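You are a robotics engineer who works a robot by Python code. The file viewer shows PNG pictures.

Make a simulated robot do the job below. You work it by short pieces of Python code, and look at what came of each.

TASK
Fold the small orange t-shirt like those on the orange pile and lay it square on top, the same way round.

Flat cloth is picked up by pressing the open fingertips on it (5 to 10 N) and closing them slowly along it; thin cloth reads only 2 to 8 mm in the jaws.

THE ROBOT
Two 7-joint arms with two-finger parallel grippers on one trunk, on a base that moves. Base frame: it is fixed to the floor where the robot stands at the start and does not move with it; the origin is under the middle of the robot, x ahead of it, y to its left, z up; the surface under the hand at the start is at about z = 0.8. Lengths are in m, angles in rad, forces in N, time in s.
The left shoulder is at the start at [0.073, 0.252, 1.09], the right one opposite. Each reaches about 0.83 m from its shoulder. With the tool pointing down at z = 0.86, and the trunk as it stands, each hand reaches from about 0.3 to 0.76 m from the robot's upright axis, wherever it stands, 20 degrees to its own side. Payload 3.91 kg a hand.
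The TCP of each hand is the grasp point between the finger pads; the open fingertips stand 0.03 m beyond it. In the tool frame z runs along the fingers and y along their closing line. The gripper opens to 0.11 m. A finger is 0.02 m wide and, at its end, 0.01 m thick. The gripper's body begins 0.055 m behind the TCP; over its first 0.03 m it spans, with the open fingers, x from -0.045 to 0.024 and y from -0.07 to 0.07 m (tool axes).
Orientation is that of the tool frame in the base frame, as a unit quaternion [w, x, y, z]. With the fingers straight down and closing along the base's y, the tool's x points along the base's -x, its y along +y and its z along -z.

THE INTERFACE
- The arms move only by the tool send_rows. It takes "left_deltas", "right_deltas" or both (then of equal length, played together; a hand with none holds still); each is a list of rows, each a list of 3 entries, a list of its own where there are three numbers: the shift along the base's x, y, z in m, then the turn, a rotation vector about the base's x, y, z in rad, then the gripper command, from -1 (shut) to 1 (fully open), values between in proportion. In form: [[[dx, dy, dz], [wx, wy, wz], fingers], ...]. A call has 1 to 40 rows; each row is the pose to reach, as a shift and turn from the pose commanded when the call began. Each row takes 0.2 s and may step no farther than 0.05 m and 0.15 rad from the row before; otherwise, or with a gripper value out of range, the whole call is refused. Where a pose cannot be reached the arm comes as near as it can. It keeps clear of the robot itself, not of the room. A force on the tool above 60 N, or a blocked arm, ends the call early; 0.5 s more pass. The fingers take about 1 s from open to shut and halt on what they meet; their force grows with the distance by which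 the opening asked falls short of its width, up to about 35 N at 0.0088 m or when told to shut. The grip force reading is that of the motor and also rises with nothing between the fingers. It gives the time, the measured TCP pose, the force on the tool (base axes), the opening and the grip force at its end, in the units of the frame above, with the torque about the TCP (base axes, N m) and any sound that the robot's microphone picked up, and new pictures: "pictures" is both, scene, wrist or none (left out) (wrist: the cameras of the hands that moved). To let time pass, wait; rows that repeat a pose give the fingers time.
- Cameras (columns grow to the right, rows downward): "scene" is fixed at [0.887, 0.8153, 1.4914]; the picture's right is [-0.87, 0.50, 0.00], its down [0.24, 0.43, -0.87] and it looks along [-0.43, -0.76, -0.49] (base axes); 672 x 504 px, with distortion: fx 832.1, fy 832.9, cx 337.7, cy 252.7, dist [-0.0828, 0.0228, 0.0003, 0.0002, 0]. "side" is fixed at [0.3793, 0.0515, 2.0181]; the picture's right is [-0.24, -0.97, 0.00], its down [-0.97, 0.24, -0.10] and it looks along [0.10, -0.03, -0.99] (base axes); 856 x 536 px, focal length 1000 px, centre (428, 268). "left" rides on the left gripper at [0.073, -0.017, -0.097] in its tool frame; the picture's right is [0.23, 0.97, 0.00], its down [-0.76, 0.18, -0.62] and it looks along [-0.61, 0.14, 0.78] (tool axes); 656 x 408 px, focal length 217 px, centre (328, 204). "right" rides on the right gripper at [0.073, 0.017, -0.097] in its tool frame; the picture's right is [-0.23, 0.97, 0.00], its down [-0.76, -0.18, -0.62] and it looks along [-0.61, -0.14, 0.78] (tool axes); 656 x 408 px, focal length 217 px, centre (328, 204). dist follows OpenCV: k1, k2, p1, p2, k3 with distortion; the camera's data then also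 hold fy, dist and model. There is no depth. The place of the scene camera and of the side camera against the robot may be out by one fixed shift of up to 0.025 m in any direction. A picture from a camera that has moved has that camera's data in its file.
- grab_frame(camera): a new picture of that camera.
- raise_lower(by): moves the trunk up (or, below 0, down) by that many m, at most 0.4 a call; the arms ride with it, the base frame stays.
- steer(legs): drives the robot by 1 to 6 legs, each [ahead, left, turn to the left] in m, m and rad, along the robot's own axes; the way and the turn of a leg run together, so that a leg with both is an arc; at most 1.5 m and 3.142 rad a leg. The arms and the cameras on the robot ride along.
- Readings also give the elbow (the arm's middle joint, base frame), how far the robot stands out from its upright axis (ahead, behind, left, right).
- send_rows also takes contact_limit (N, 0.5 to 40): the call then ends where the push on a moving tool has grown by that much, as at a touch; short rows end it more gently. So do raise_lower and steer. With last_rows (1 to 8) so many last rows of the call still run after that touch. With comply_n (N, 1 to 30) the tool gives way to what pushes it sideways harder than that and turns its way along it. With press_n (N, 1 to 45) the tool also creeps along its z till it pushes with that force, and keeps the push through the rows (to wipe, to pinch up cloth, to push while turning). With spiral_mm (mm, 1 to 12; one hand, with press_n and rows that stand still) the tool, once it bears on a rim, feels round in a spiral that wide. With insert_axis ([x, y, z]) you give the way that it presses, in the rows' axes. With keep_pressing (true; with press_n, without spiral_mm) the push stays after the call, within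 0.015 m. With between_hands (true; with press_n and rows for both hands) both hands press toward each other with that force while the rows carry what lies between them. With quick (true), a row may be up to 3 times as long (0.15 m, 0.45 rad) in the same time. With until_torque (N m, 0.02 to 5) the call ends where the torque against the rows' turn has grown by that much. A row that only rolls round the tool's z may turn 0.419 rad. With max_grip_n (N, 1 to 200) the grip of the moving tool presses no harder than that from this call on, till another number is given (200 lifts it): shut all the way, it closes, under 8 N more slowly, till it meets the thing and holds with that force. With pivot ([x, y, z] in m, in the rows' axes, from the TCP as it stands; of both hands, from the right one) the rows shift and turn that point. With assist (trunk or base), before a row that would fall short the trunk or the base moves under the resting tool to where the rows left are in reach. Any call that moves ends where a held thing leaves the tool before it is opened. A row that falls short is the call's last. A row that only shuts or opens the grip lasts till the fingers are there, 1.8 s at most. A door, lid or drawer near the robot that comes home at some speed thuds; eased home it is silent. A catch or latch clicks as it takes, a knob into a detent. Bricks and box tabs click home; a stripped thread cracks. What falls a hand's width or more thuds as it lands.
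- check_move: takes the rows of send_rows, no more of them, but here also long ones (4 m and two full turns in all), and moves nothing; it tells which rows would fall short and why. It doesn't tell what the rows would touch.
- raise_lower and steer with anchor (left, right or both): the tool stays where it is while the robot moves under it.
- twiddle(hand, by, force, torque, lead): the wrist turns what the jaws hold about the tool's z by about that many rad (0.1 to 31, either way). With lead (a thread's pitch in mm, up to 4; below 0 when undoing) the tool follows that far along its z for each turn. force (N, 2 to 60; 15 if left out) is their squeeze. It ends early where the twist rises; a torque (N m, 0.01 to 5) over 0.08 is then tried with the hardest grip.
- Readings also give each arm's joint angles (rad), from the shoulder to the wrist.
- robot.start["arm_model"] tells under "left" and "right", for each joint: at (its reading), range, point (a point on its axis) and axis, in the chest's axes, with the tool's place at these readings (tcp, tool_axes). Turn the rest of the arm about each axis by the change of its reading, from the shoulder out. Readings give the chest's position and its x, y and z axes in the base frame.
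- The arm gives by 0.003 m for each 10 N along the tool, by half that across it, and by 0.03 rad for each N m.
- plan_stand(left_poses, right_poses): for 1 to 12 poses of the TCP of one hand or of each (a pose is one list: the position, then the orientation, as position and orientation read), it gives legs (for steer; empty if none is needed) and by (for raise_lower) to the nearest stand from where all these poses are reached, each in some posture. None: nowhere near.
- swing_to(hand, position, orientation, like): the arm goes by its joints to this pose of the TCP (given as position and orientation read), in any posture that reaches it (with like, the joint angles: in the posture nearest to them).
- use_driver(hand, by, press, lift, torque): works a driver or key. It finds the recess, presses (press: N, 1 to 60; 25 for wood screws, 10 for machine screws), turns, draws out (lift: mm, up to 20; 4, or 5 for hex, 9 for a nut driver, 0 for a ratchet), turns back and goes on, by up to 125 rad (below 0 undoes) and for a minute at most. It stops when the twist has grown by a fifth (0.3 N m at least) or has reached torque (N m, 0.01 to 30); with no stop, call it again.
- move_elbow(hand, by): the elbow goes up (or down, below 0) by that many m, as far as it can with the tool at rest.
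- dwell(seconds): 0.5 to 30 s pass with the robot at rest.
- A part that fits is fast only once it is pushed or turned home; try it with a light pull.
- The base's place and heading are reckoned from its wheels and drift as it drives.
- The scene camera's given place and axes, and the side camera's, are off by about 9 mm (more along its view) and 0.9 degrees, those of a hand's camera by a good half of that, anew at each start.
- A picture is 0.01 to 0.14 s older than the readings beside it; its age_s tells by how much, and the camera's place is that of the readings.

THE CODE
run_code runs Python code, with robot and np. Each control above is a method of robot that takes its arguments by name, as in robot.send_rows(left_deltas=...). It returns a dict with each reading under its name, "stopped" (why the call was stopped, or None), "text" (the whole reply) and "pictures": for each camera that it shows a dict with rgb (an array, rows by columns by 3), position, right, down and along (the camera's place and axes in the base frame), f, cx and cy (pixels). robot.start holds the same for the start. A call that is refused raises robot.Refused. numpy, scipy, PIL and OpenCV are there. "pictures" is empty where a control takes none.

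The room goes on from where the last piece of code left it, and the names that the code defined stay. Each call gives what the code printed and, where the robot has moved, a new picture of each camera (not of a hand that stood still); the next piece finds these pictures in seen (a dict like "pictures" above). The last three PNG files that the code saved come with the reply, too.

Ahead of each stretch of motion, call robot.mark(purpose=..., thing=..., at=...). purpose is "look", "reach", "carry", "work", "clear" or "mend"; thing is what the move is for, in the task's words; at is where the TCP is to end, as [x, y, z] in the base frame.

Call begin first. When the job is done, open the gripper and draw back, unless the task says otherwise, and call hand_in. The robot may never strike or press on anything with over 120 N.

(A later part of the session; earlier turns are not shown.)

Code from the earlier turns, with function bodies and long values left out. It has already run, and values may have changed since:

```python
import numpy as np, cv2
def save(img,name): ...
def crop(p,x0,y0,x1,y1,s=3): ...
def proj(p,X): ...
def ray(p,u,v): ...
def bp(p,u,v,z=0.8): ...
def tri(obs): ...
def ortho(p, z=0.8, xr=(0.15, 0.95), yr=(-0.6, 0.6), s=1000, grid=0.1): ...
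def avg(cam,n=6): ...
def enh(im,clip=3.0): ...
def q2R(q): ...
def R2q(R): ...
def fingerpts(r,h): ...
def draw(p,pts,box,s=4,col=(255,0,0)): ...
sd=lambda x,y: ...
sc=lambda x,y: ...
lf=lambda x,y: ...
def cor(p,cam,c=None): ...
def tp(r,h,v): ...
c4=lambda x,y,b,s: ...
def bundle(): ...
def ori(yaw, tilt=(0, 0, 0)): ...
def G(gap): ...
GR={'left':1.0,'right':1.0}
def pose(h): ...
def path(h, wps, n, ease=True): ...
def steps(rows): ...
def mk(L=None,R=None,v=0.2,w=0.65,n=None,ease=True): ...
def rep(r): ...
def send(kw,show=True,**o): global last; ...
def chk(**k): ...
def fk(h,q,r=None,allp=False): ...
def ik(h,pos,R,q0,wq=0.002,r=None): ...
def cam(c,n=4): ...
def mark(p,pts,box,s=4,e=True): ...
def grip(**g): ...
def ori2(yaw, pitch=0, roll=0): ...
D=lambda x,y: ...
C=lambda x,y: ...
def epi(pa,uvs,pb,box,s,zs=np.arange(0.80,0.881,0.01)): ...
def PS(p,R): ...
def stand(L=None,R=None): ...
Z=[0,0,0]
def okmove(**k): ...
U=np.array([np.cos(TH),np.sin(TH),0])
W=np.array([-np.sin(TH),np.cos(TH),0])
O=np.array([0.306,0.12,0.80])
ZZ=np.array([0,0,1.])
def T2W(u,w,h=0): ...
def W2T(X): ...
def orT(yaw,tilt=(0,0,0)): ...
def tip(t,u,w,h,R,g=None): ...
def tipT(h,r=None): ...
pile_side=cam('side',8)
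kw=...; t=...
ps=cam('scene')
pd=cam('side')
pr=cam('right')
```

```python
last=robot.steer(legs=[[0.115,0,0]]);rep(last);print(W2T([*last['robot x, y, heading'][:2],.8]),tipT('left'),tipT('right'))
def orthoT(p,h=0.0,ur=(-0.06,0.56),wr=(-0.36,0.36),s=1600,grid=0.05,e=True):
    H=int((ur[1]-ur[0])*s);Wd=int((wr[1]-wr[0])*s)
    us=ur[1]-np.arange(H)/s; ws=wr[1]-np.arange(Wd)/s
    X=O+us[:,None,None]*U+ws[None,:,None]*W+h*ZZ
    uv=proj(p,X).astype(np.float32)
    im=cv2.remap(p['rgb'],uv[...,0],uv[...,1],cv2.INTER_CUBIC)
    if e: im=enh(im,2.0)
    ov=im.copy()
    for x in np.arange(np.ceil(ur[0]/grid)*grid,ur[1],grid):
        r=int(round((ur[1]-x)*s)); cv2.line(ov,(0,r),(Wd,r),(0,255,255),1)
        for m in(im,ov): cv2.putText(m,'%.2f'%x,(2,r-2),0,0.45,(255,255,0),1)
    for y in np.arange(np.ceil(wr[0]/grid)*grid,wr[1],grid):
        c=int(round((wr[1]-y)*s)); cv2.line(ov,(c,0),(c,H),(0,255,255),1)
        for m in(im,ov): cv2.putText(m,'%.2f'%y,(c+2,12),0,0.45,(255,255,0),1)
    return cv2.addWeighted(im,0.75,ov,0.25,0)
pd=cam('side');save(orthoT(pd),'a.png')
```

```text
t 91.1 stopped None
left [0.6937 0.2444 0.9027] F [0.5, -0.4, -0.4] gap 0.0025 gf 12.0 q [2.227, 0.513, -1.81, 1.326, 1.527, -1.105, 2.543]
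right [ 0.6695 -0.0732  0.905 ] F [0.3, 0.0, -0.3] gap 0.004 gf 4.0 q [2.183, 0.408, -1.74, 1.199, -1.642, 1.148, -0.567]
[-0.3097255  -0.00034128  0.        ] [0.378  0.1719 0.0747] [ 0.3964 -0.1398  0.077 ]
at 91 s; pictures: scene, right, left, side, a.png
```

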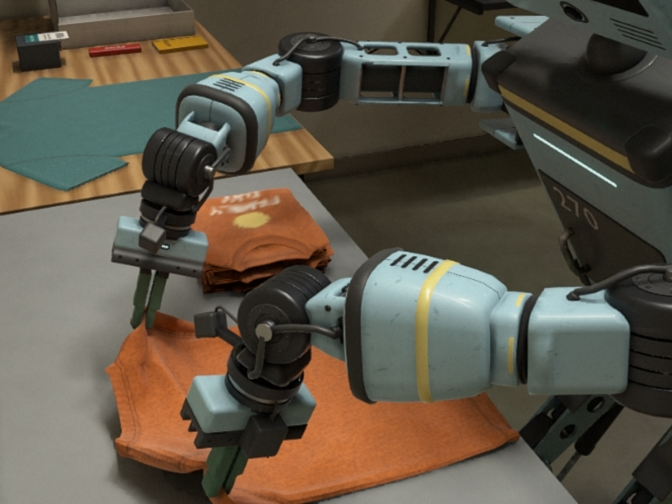

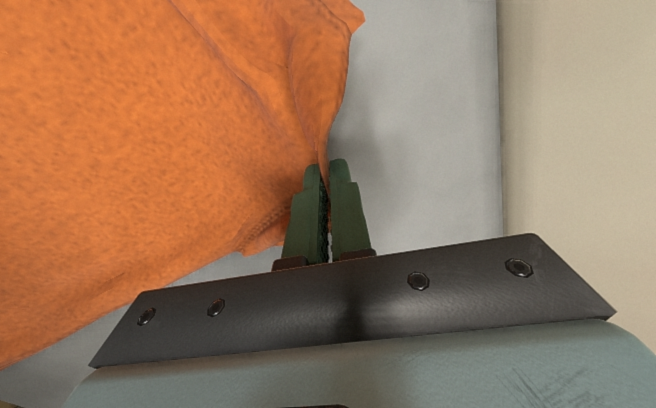

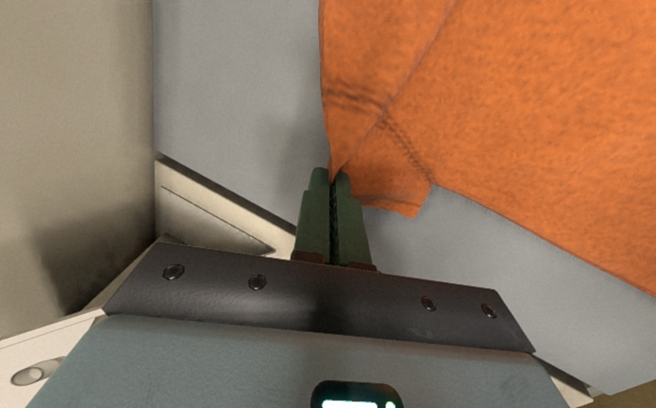

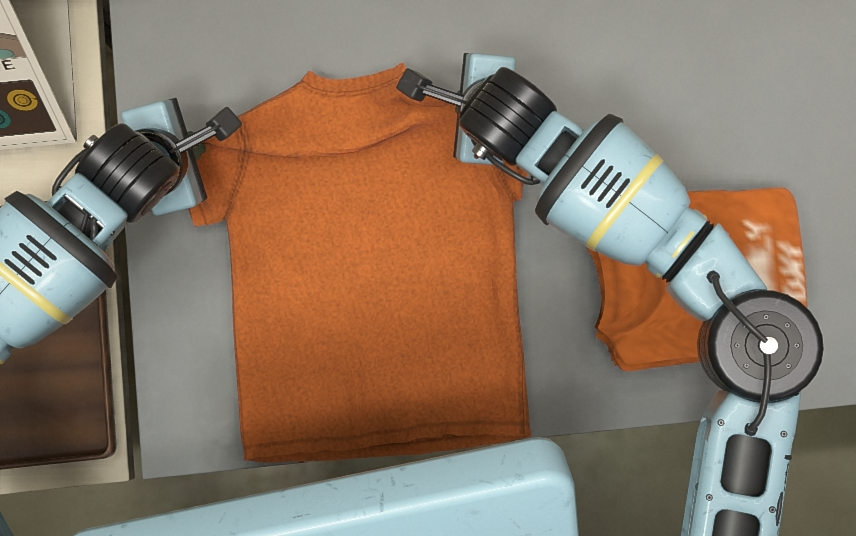

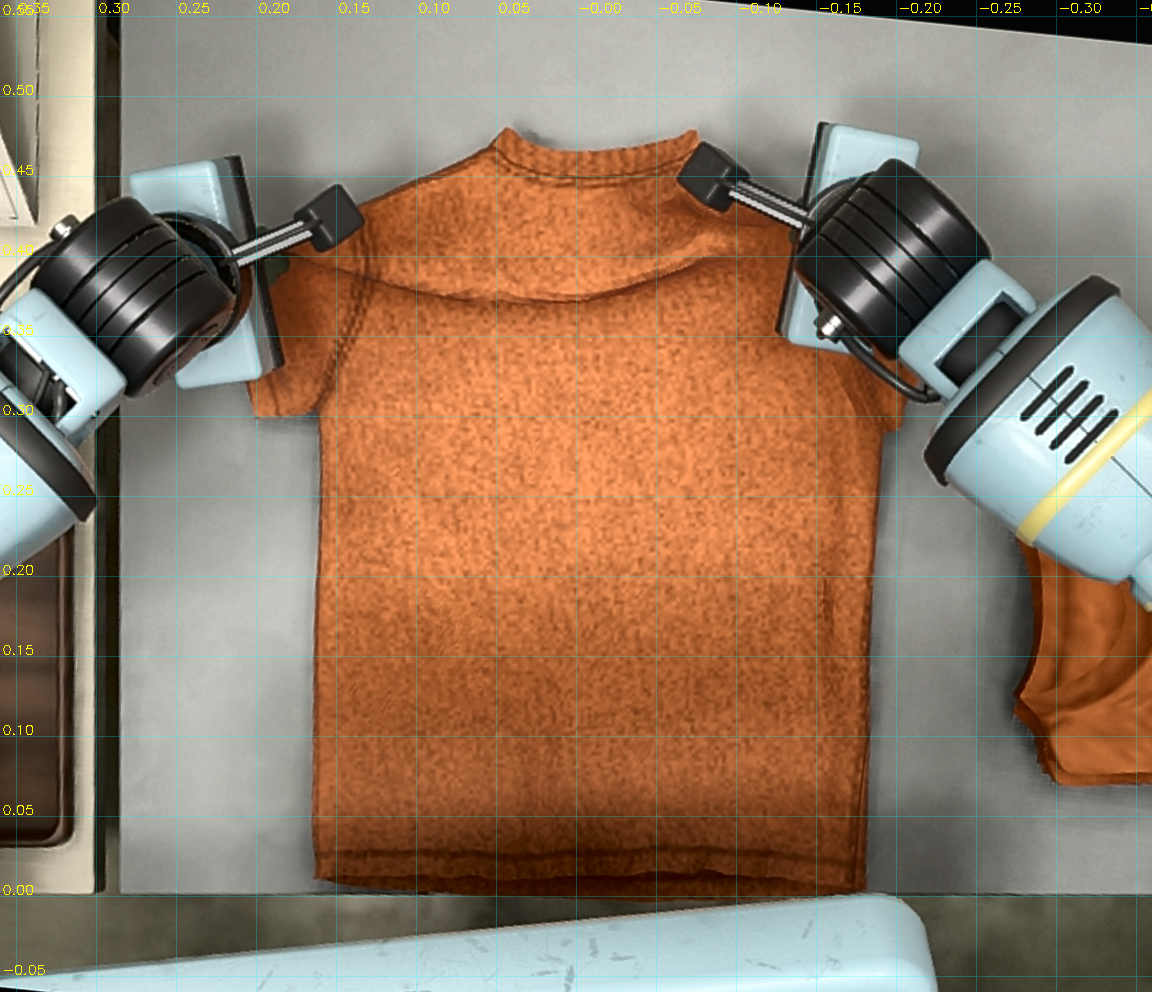

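```python
RL=orT(104,(0,-20,0));RR=orT(-108,(0,-20,0))
t,kw=okmove(L=[tip(1,0.397,0.17,0.014,RL)],R=[tip(1,0.416,-0.144,0.014,RR)],v=0.06)
print(t)
if 'every row' in t:
    r=send(kw)
    robot.mark(purpose='clear',thing='small orange t-shirt',at=T2W(0.36,0.24,0.17).round(3).tolist())
    r=send(grip(left=G(.028),right=G(.028)),show=False)
    t,kw=okmove(L=[tip(0.3,0.399,0.17,0.06,RL),tip(1,0.33,0.27,0.15,orT(50,(0,-15,0)),G(.045))],R=[tip(0.3,0.418,-0.144,0.06,RR),tip(1,0.35,-0.29,0.15,orT(-55,(0,-15,0)),G(.045))],v=0.15)
    print(t)
    r=send(kw)
pd=cam('side');save(orthoT(pd),'a.png')
```

```text
every row is in reach
t 93.3 stopped None
left [0.7118 0.2364 0.8424] F [0.1, 0.0, 0.2] gap 0.0025 gf 11.2 q [2.126, 0.389, -1.845, 1.157, 1.438, -1.091, 2.656]
right [ 0.688  -0.0767  0.8427] F [0.0, -0.2, -0.1] gap 0.004 gf 3.7 q [2.089, 0.293, -1.792, 1.018, -1.717, 1.112, -0.457]
["left joints allow a turn about the tool's z of: [5.585, -0.349]", "right joints allow a turn about the tool's z of: [3.491, -2.443]"]
every row is in reach
t 97.2 stopped None
left [0.6619 0.3454 0.9795] F [-0.1, -0.2, 0.0] gap 0.0435 gf 0.1 q [2.381, 0.726, -1.782, 1.47, 1.604, -1.37, 1.607]
right [ 0.6064 -0.212   0.9794] F [0.4, -0.3, 0.0] gap 0.045 gf 0.0 q [2.344, 0.716, -1.742, 1.368, -1.553, 1.389, -1.52]
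["left joints allow a turn about the tool's z of: [4.538, -1.396]", "right joints allow a turn about the tool's z of: [4.538, -1.396]"]
at 97 s; pictures: scene, right, left, side, a.png
```

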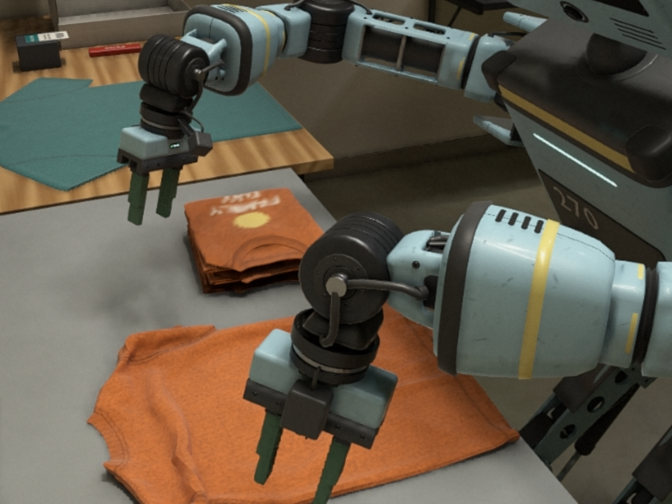

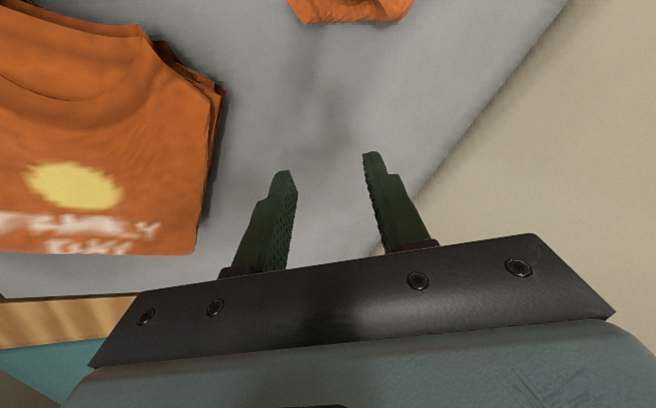

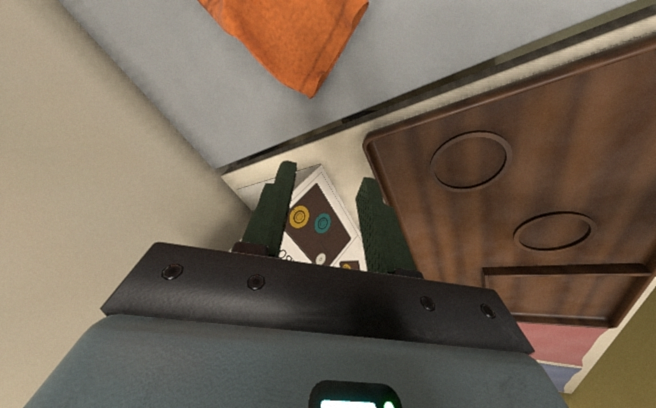

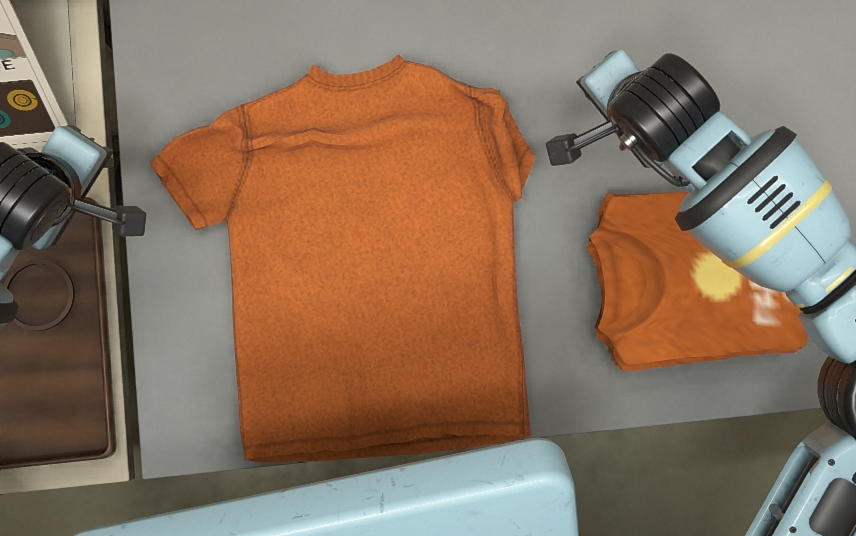

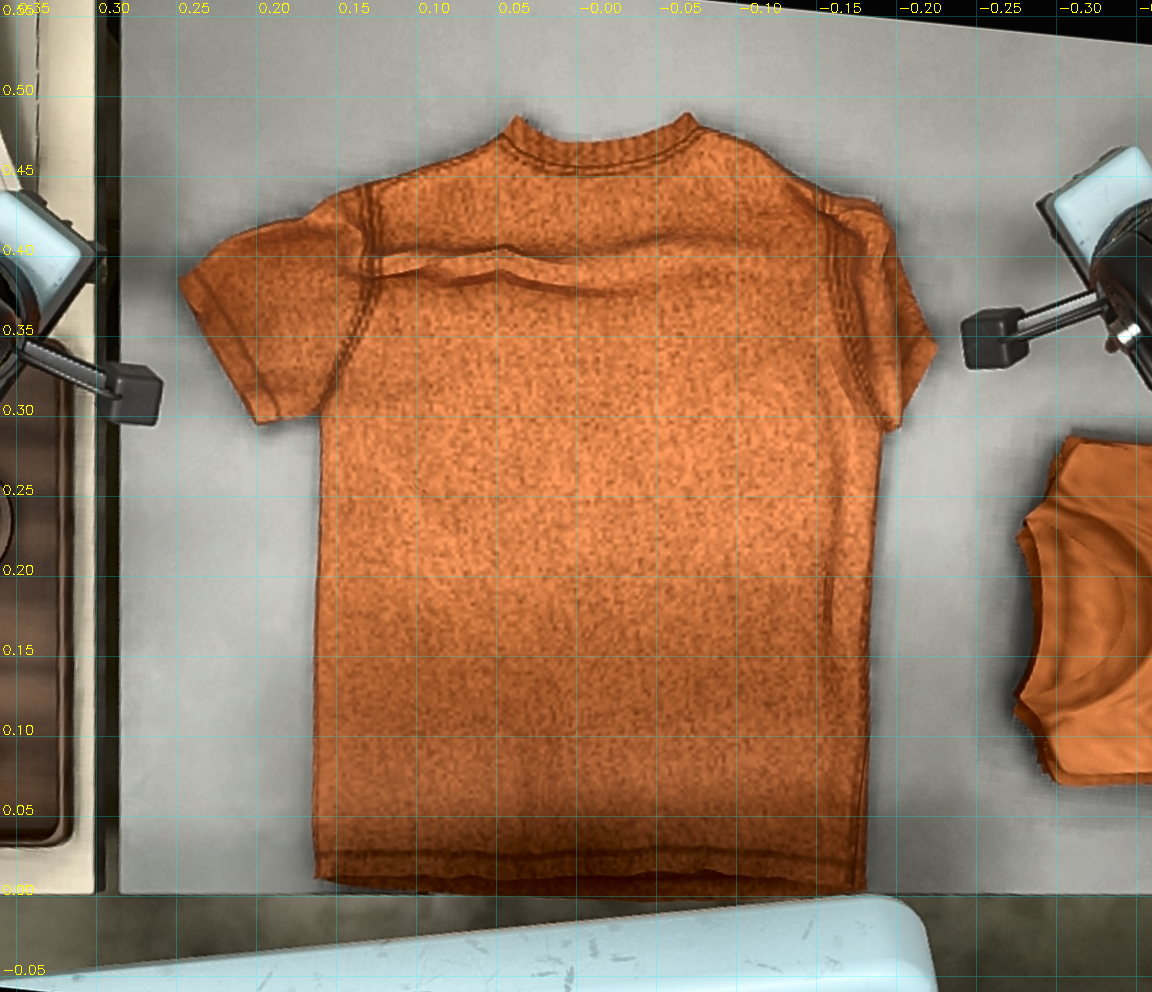

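```python
ps=cam('scene');pr=cam('right')
save(orthoT(pile_side,h=0.051,ur=(0.02,0.34),wr=(-0.58,-0.22),s=3000,grid=0.02),'a.png')
save(np.hstack([orthoT(pd,ur=(0.24,0.48),wr=(-0.28,-0.08),s=3500,grid=0.02),cv2.resize(enh(crop(ps,95,305,245,385,6),2),(900,480))[:,:].repeat(1,0).tolist() and np.vstack([enh(crop(ps,95,305,245,385,6),2),np.zeros((int((0.48-0.24)*3500)-480,900,3),np.uint8)])]),'b.png')
save(enh(crop(pr,0,0,440,270,3),2),'c.png')
```

```text
at 97 s; pictures: a.png, b.png, c.png
```

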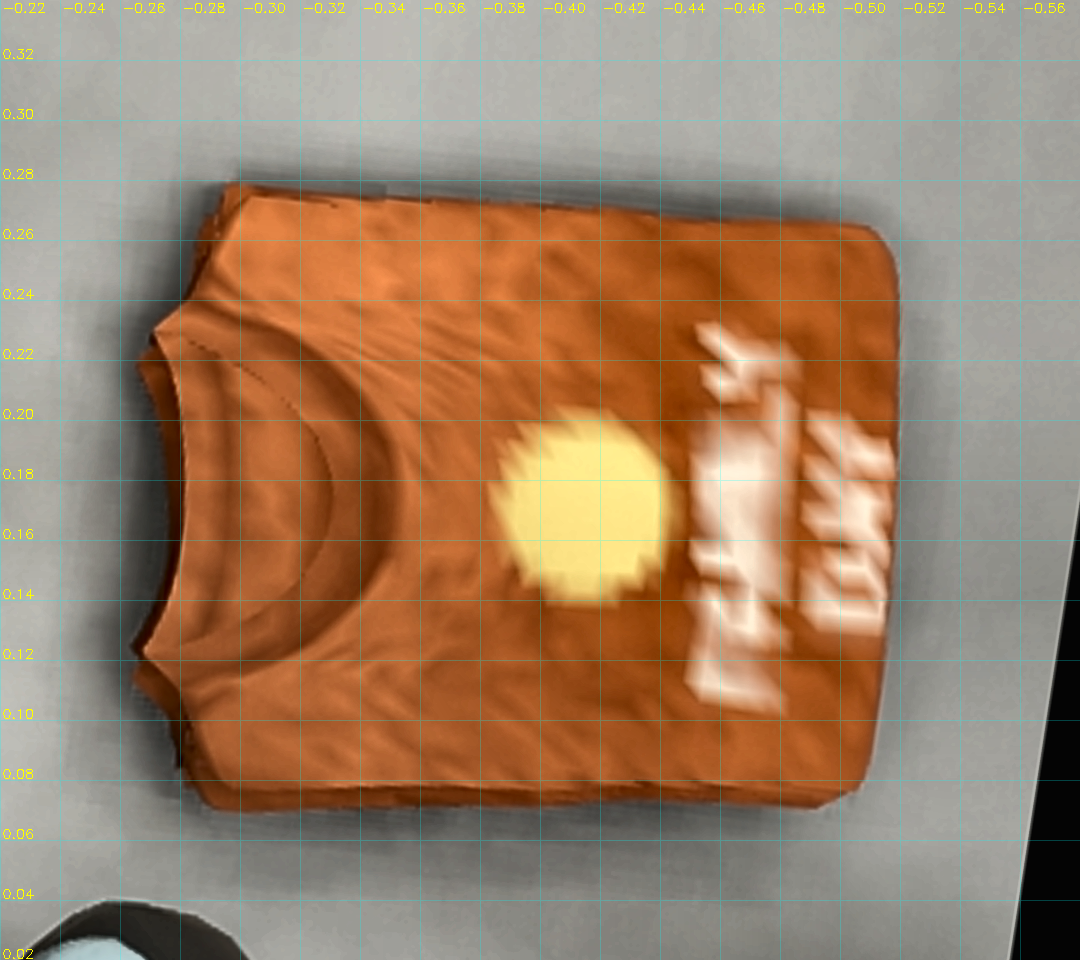

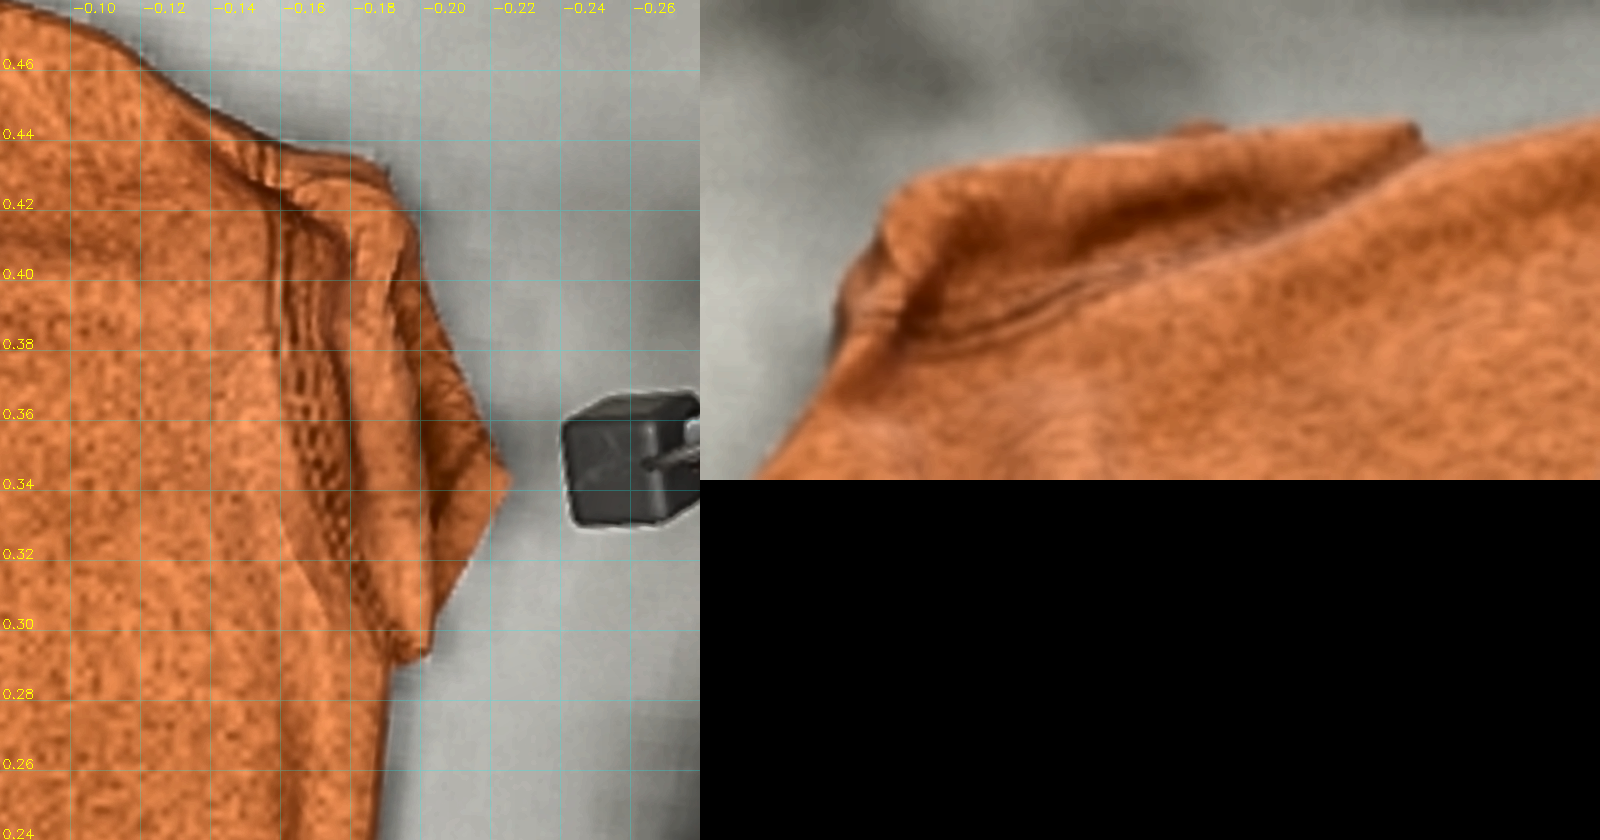

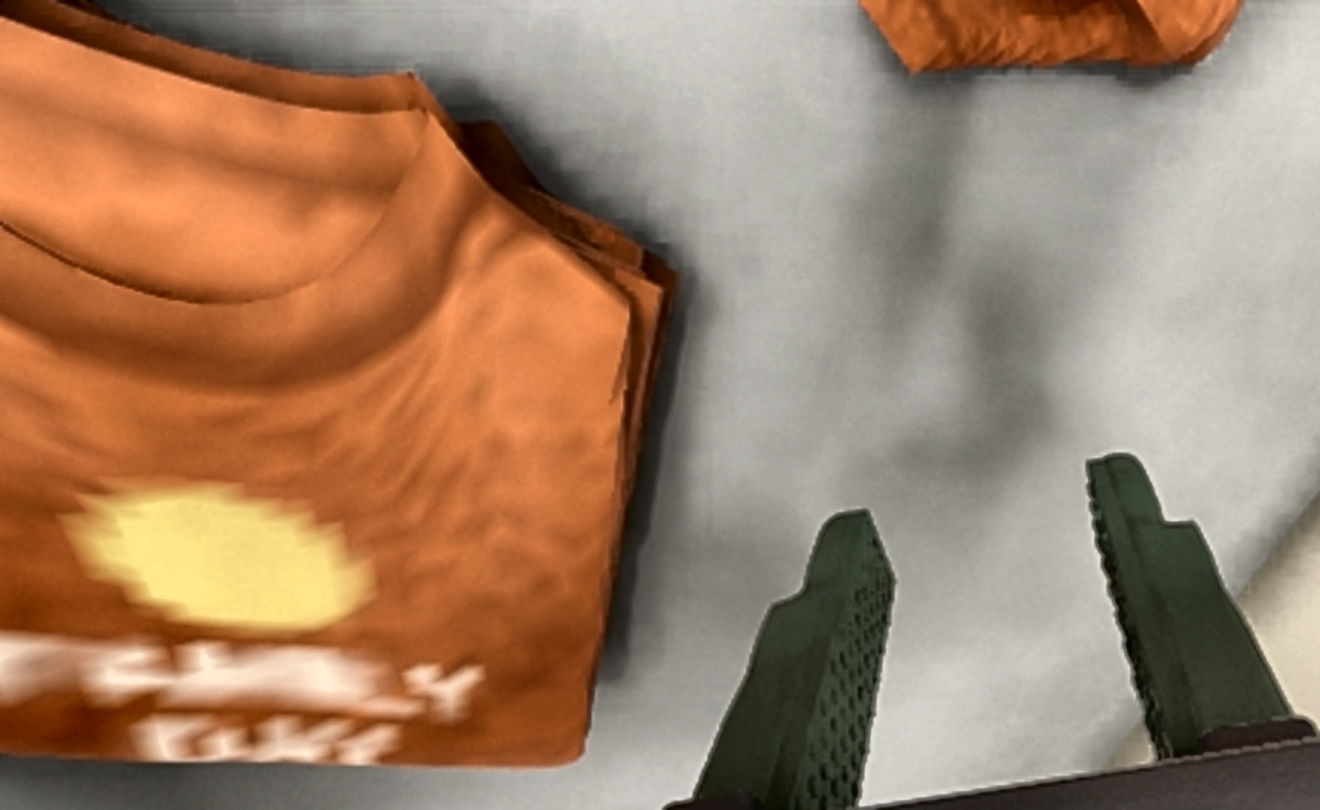

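```python
def chkseq(L=None,R=None):
    # long rows straight through the given poses
    kw={}
    for h,wp in(('left',L),('right',R)):
        if wp:
            p0,r0=pose(h);kw[h+'_deltas']=[[(np.array(p)-p0).tolist(),(Rr*r0.inv()).as_rotvec().tolist(),GR[h]] for _,p,Rr,_ in wp]
    return robot.check_move(**kw)['text']
for tlR in(0,15):
  for yR in (0,):
    L=[tip(0,0.38,0.235,0.06,orT(0,(0,-15,0))),tip(0,0.38,0.235,0.06,orT(0,(0,-15,0))),tip(0,0.38,0.235,0.0,orT(0,(0,-15,0))),tip(0,0.38,0.08,0.12,orT(0,(0,-22,0))),tip(0,0.378,-0.06,0.012,orT(0,(0,-30,0)))]
    R=[tip(0,0.15,-0.05,0.12,orT(-20)),tip(0,0.04,0.15,0.06,orT(yR,(tlR,0,0))),tip(0,0.04,0.15,0.0,orT(yR,(tlR,0,0))),tip(0,0.04,0.087,0.055,orT(yR)),tip(0,0.04,0.03,0.012,orT(yR,(15,0,0)))]
    print(tlR,chkseq(L,R))
    print(' Lonly',chkseq(L,None));print(' Ronly',chkseq(None,R))
```

```text
0 every row is in reach
 Lonly every row is in reach
 Ronly every row is in reach
15 every row is in reach
 Lonly every row is in reach
 Ronly every row is in reach
at 97 s; pictures: scene, side
```

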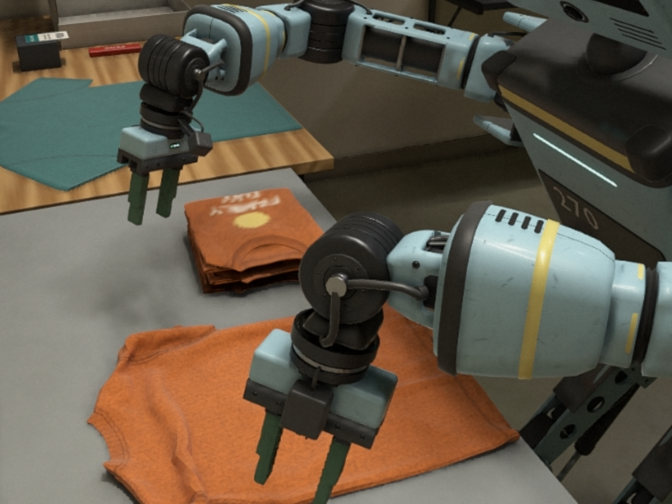

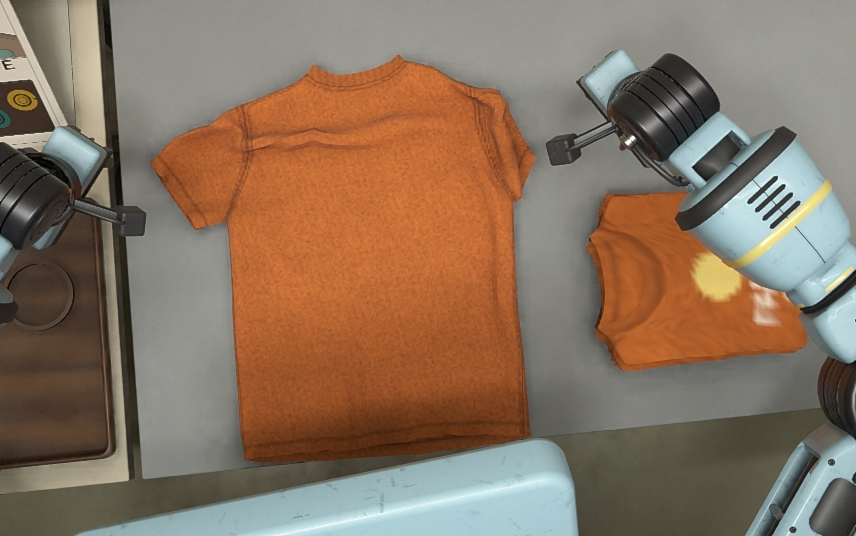

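```python
flat_side=pd
RRs=orT(0,(0,-10,0));RLh=orT(0)
t,kw=okmove(L=[tip(0.55,0.12,0.02,0.12,orT(15)),tip(1,0.04,-0.167,0.035,RLh,G(.036))],R=[tip(0.6,0.348,-0.24,0.09,orT(-15,(0,-12,0))),tip(1,0.345,-0.222,0.04,RRs,G(.036))],v=0.2)
print(t)
if 'every row' in t:
    robot.mark(purpose='reach',thing='small orange t-shirt (right sleeve and right hem corner)',at=T2W(0.345,-0.222,0.03).round(3).tolist())
    r=send(kw)
pl=cam('left');pr=cam('right')
def foot(h,r=None,hh=0.0):
    # fingertip corners dropped straight down to height hh
    f=fingerpts(last if r is None else r,h).copy();f[:,2]=0.8+hh;return f
save(mark(pr,foot('right'),(200,40,460,260),4),'a.png')
save(mark(pl,foot('left'),(200,40,460,260),4),'b.png')
```

```text
every row is in reach
t 101.6 stopped None
left [ 0.3228 -0.0513  0.8645] F [0.4, 0.1, 0.4] gap 0.0375 gf 0.0 q [2.093, -0.264, -1.665, 1.531, 1.564, -1.484, 1.785]
right [ 0.6128 -0.1455  0.8694] F [0.0, -0.1, 0.1] gap 0.037 gf 0.0 q [2.175, 0.565, -1.796, 1.319, -1.592, 1.276, -2.374]
["left joints allow a turn about the tool's z of: [4.712, -1.222]", "right joints allow a turn about the tool's z of: [5.411, -0.524]"]
at 102 s; pictures: scene, right, left, side, a.png, b.png
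```

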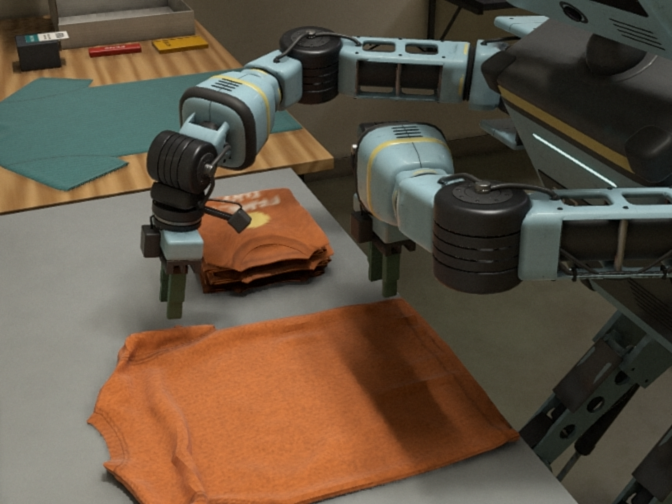

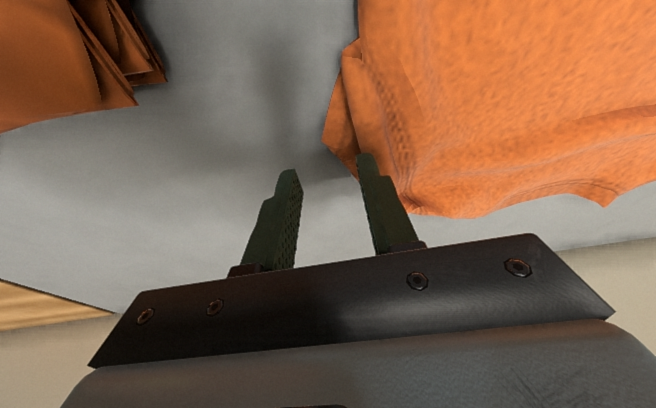

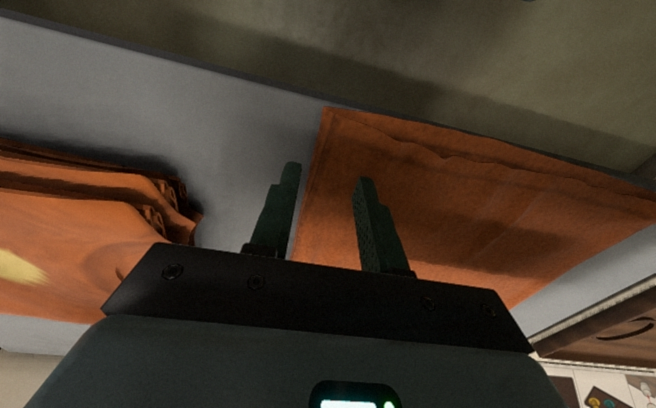

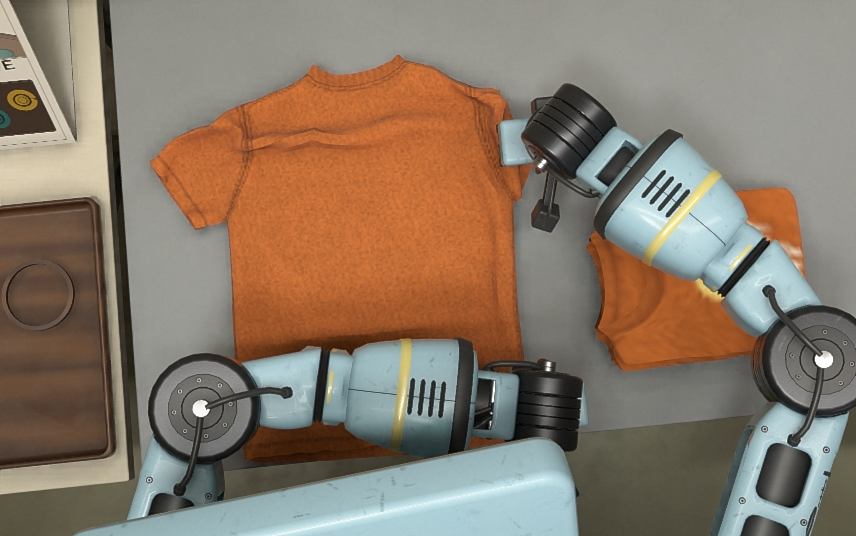

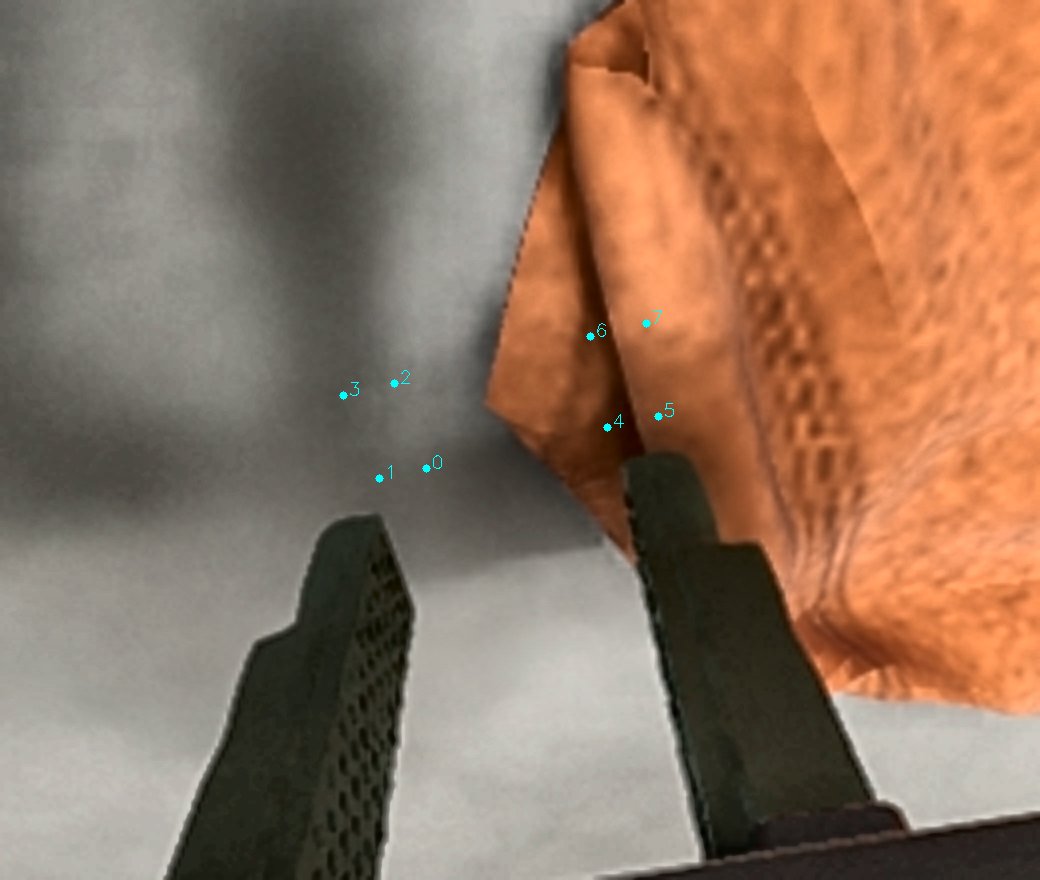

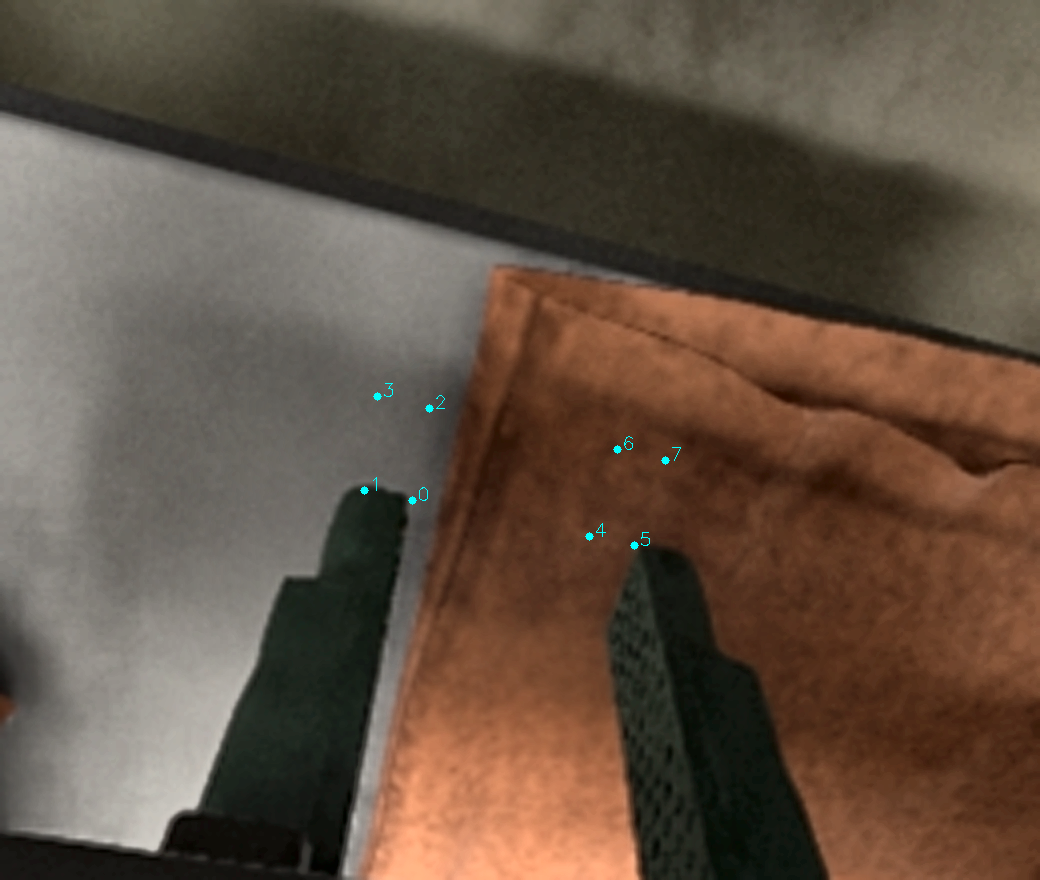

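```python
r=send(mk(L=[tip(1,0.038,-0.166,0.007,RLh)],R=[tip(1,0.343,-0.225,0.009,RRs)],v=0.06),show=False)
def pinch(sh,gap,n=6,press=5):
    # sh: {hand: shift vector made while closing}
    kw={}
    for h,s in sh.items():
        s=np.array(s,float);g=gap[h] if isinstance(gap,dict) else gap
        rows=[[Z,Z,GR[h]]]
        for i in range(1,n+1): rows.append([(s*i/n).tolist(),Z,G(g*(1-i/n)) if i<n else -1.0])
        rows.append([s.tolist(),Z,-1.0])
        kw[h+'_deltas']=rows
    return send(kw,press_n=press)
r=pinch({'left':0.012*W,'right':-0.003*W},0.036)
print(tipT('left'),tipT('right'))
pl=cam('left',2);pr=cam('right',2)
save(enh(crop(pr,200,40,460,260,4),2),'a.png');save(enh(crop(pl,200,40,460,260,4),2),'b.png')
```

```text
t 104.8 stopped None
left [ 0.3225 -0.0376  0.8308] F [0.0, -1.3, 5.2] gap 0.0 gf 14.8 q [2.035, -0.223, -1.719, 1.58, 1.499, -1.435, 1.813]
right [ 0.612  -0.1501  0.8327] F [-0.7, 0.6, 5.1] gap 0.0015 gf 35.3 q [2.112, 0.559, -1.806, 1.29, -1.618, 1.223, -2.377]
["left joints allow a turn about the tool's z of: [4.712, -1.222]", "right joints allow a turn about the tool's z of: [5.411, -0.524]"]
[ 0.0375 -0.1541  0.0008] [ 0.3444 -0.2268  0.0031]
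at 105 s; pictures: scene, right, left, side, a.png, b.png
```

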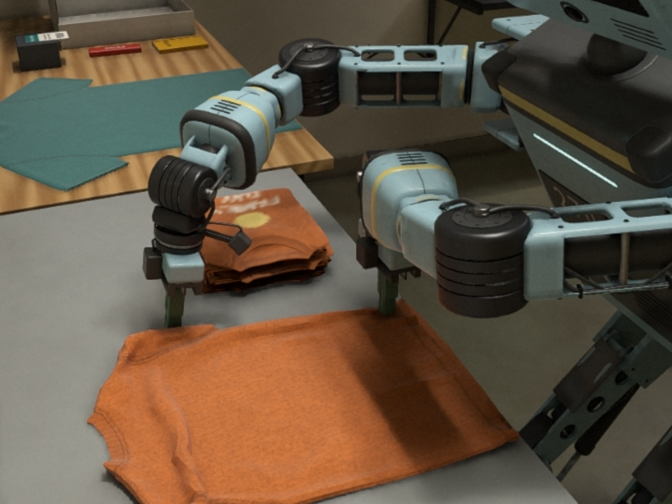

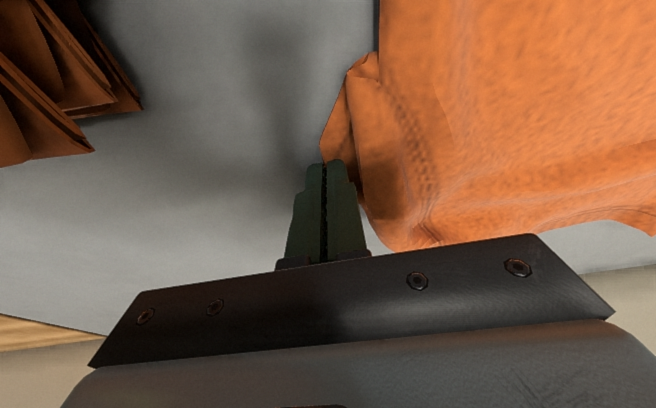

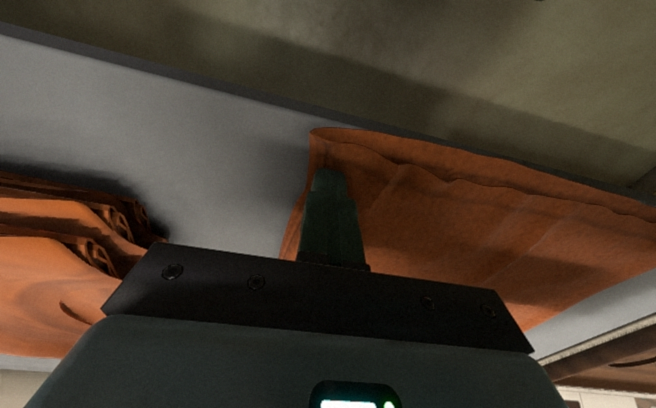

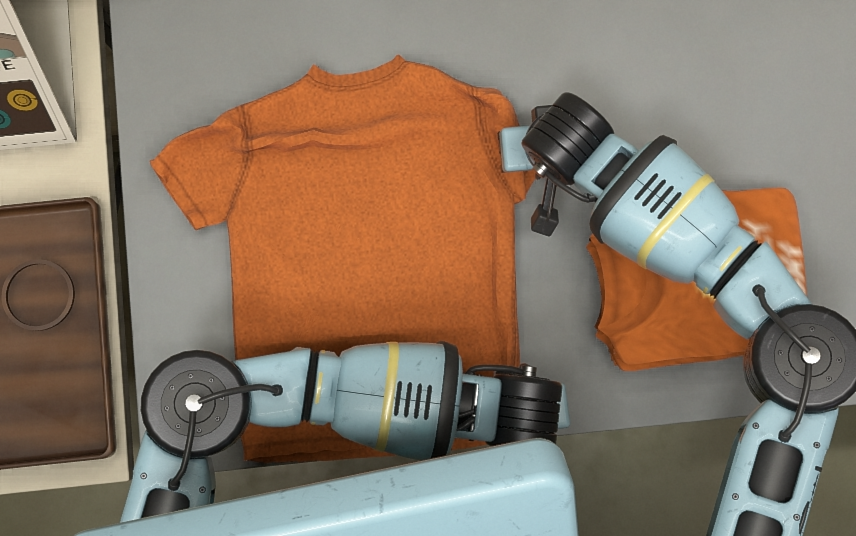

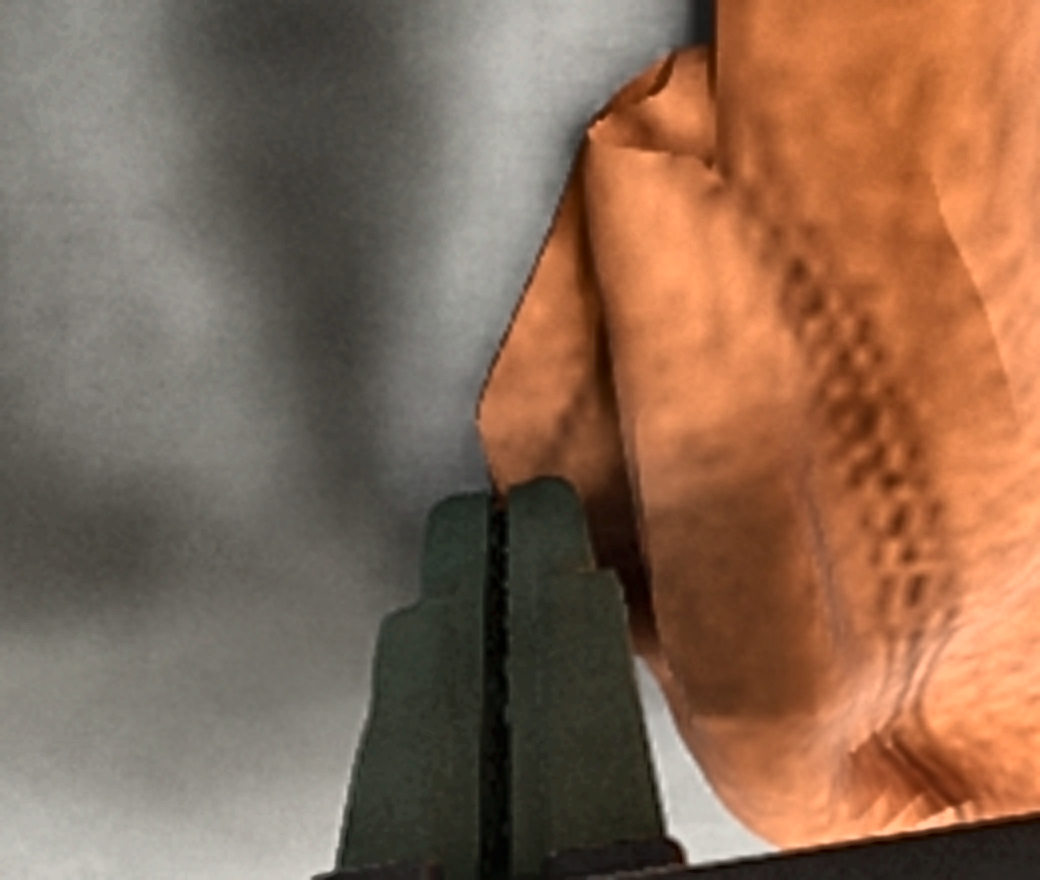

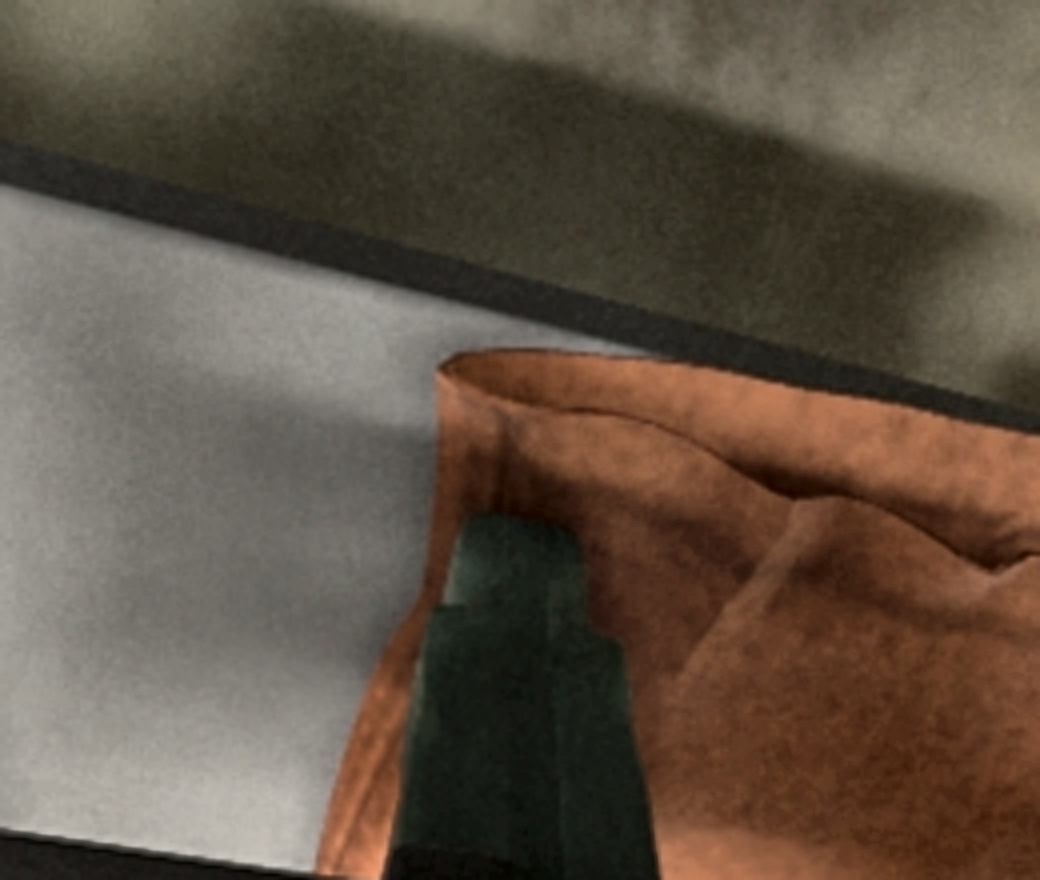

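```python
robot.mark(purpose='mend',thing='small orange t-shirt (draw out the tucked sleeve, regrip the hem corner)',at=T2W(0.365,-0.265,0.05).round(3).tolist())
kw=mk(L=[tip(0.35,0.038,-0.155,0.014,RLh,-1.0),tip(1,0.038,-0.160,0.014,RLh,G(.04))],R=[tip(0.35,0.35,-0.236,0.018,RRs),tip(1,0.365,-0.262,0.022,RRs)],n=8)
r=send(kw)
pl=cam('left',2);pr=cam('right',2)
save(enh(crop(pr,200,20,460,260,4),2),'a.png');save(mark(pl,foot('left'),(200,40,460,260),4),'b.png')
```

```text
t 105.8 stopped stopped in row 4 (right hand): the held thing left the tool; the commanded pose is now the measured one
left [ 0.3234 -0.039   0.8418] F [0.1, -0.1, 0.2] gap 0.01 gf 0.0 q [2.051, -0.225, -1.698, 1.581, 1.515, -1.456, 1.805]
right [ 0.6171 -0.1642  0.8454] F [0.3, 0.0, -0.3] gap 0.0 gf 24.1 q [2.128, 0.572, -1.796, 1.267, -1.606, 1.244, -2.424]
["left joints allow a turn about the tool's z of: [4.712, -1.222]", "right joints allow a turn about the tool's z of: [5.411, -0.524]", 'stopped in row 4 (right hand): the held thing left the tool; the commanded pose is now the measured one']
at 106 s; pictures: scene, right, left, side, a.png, b.png
```

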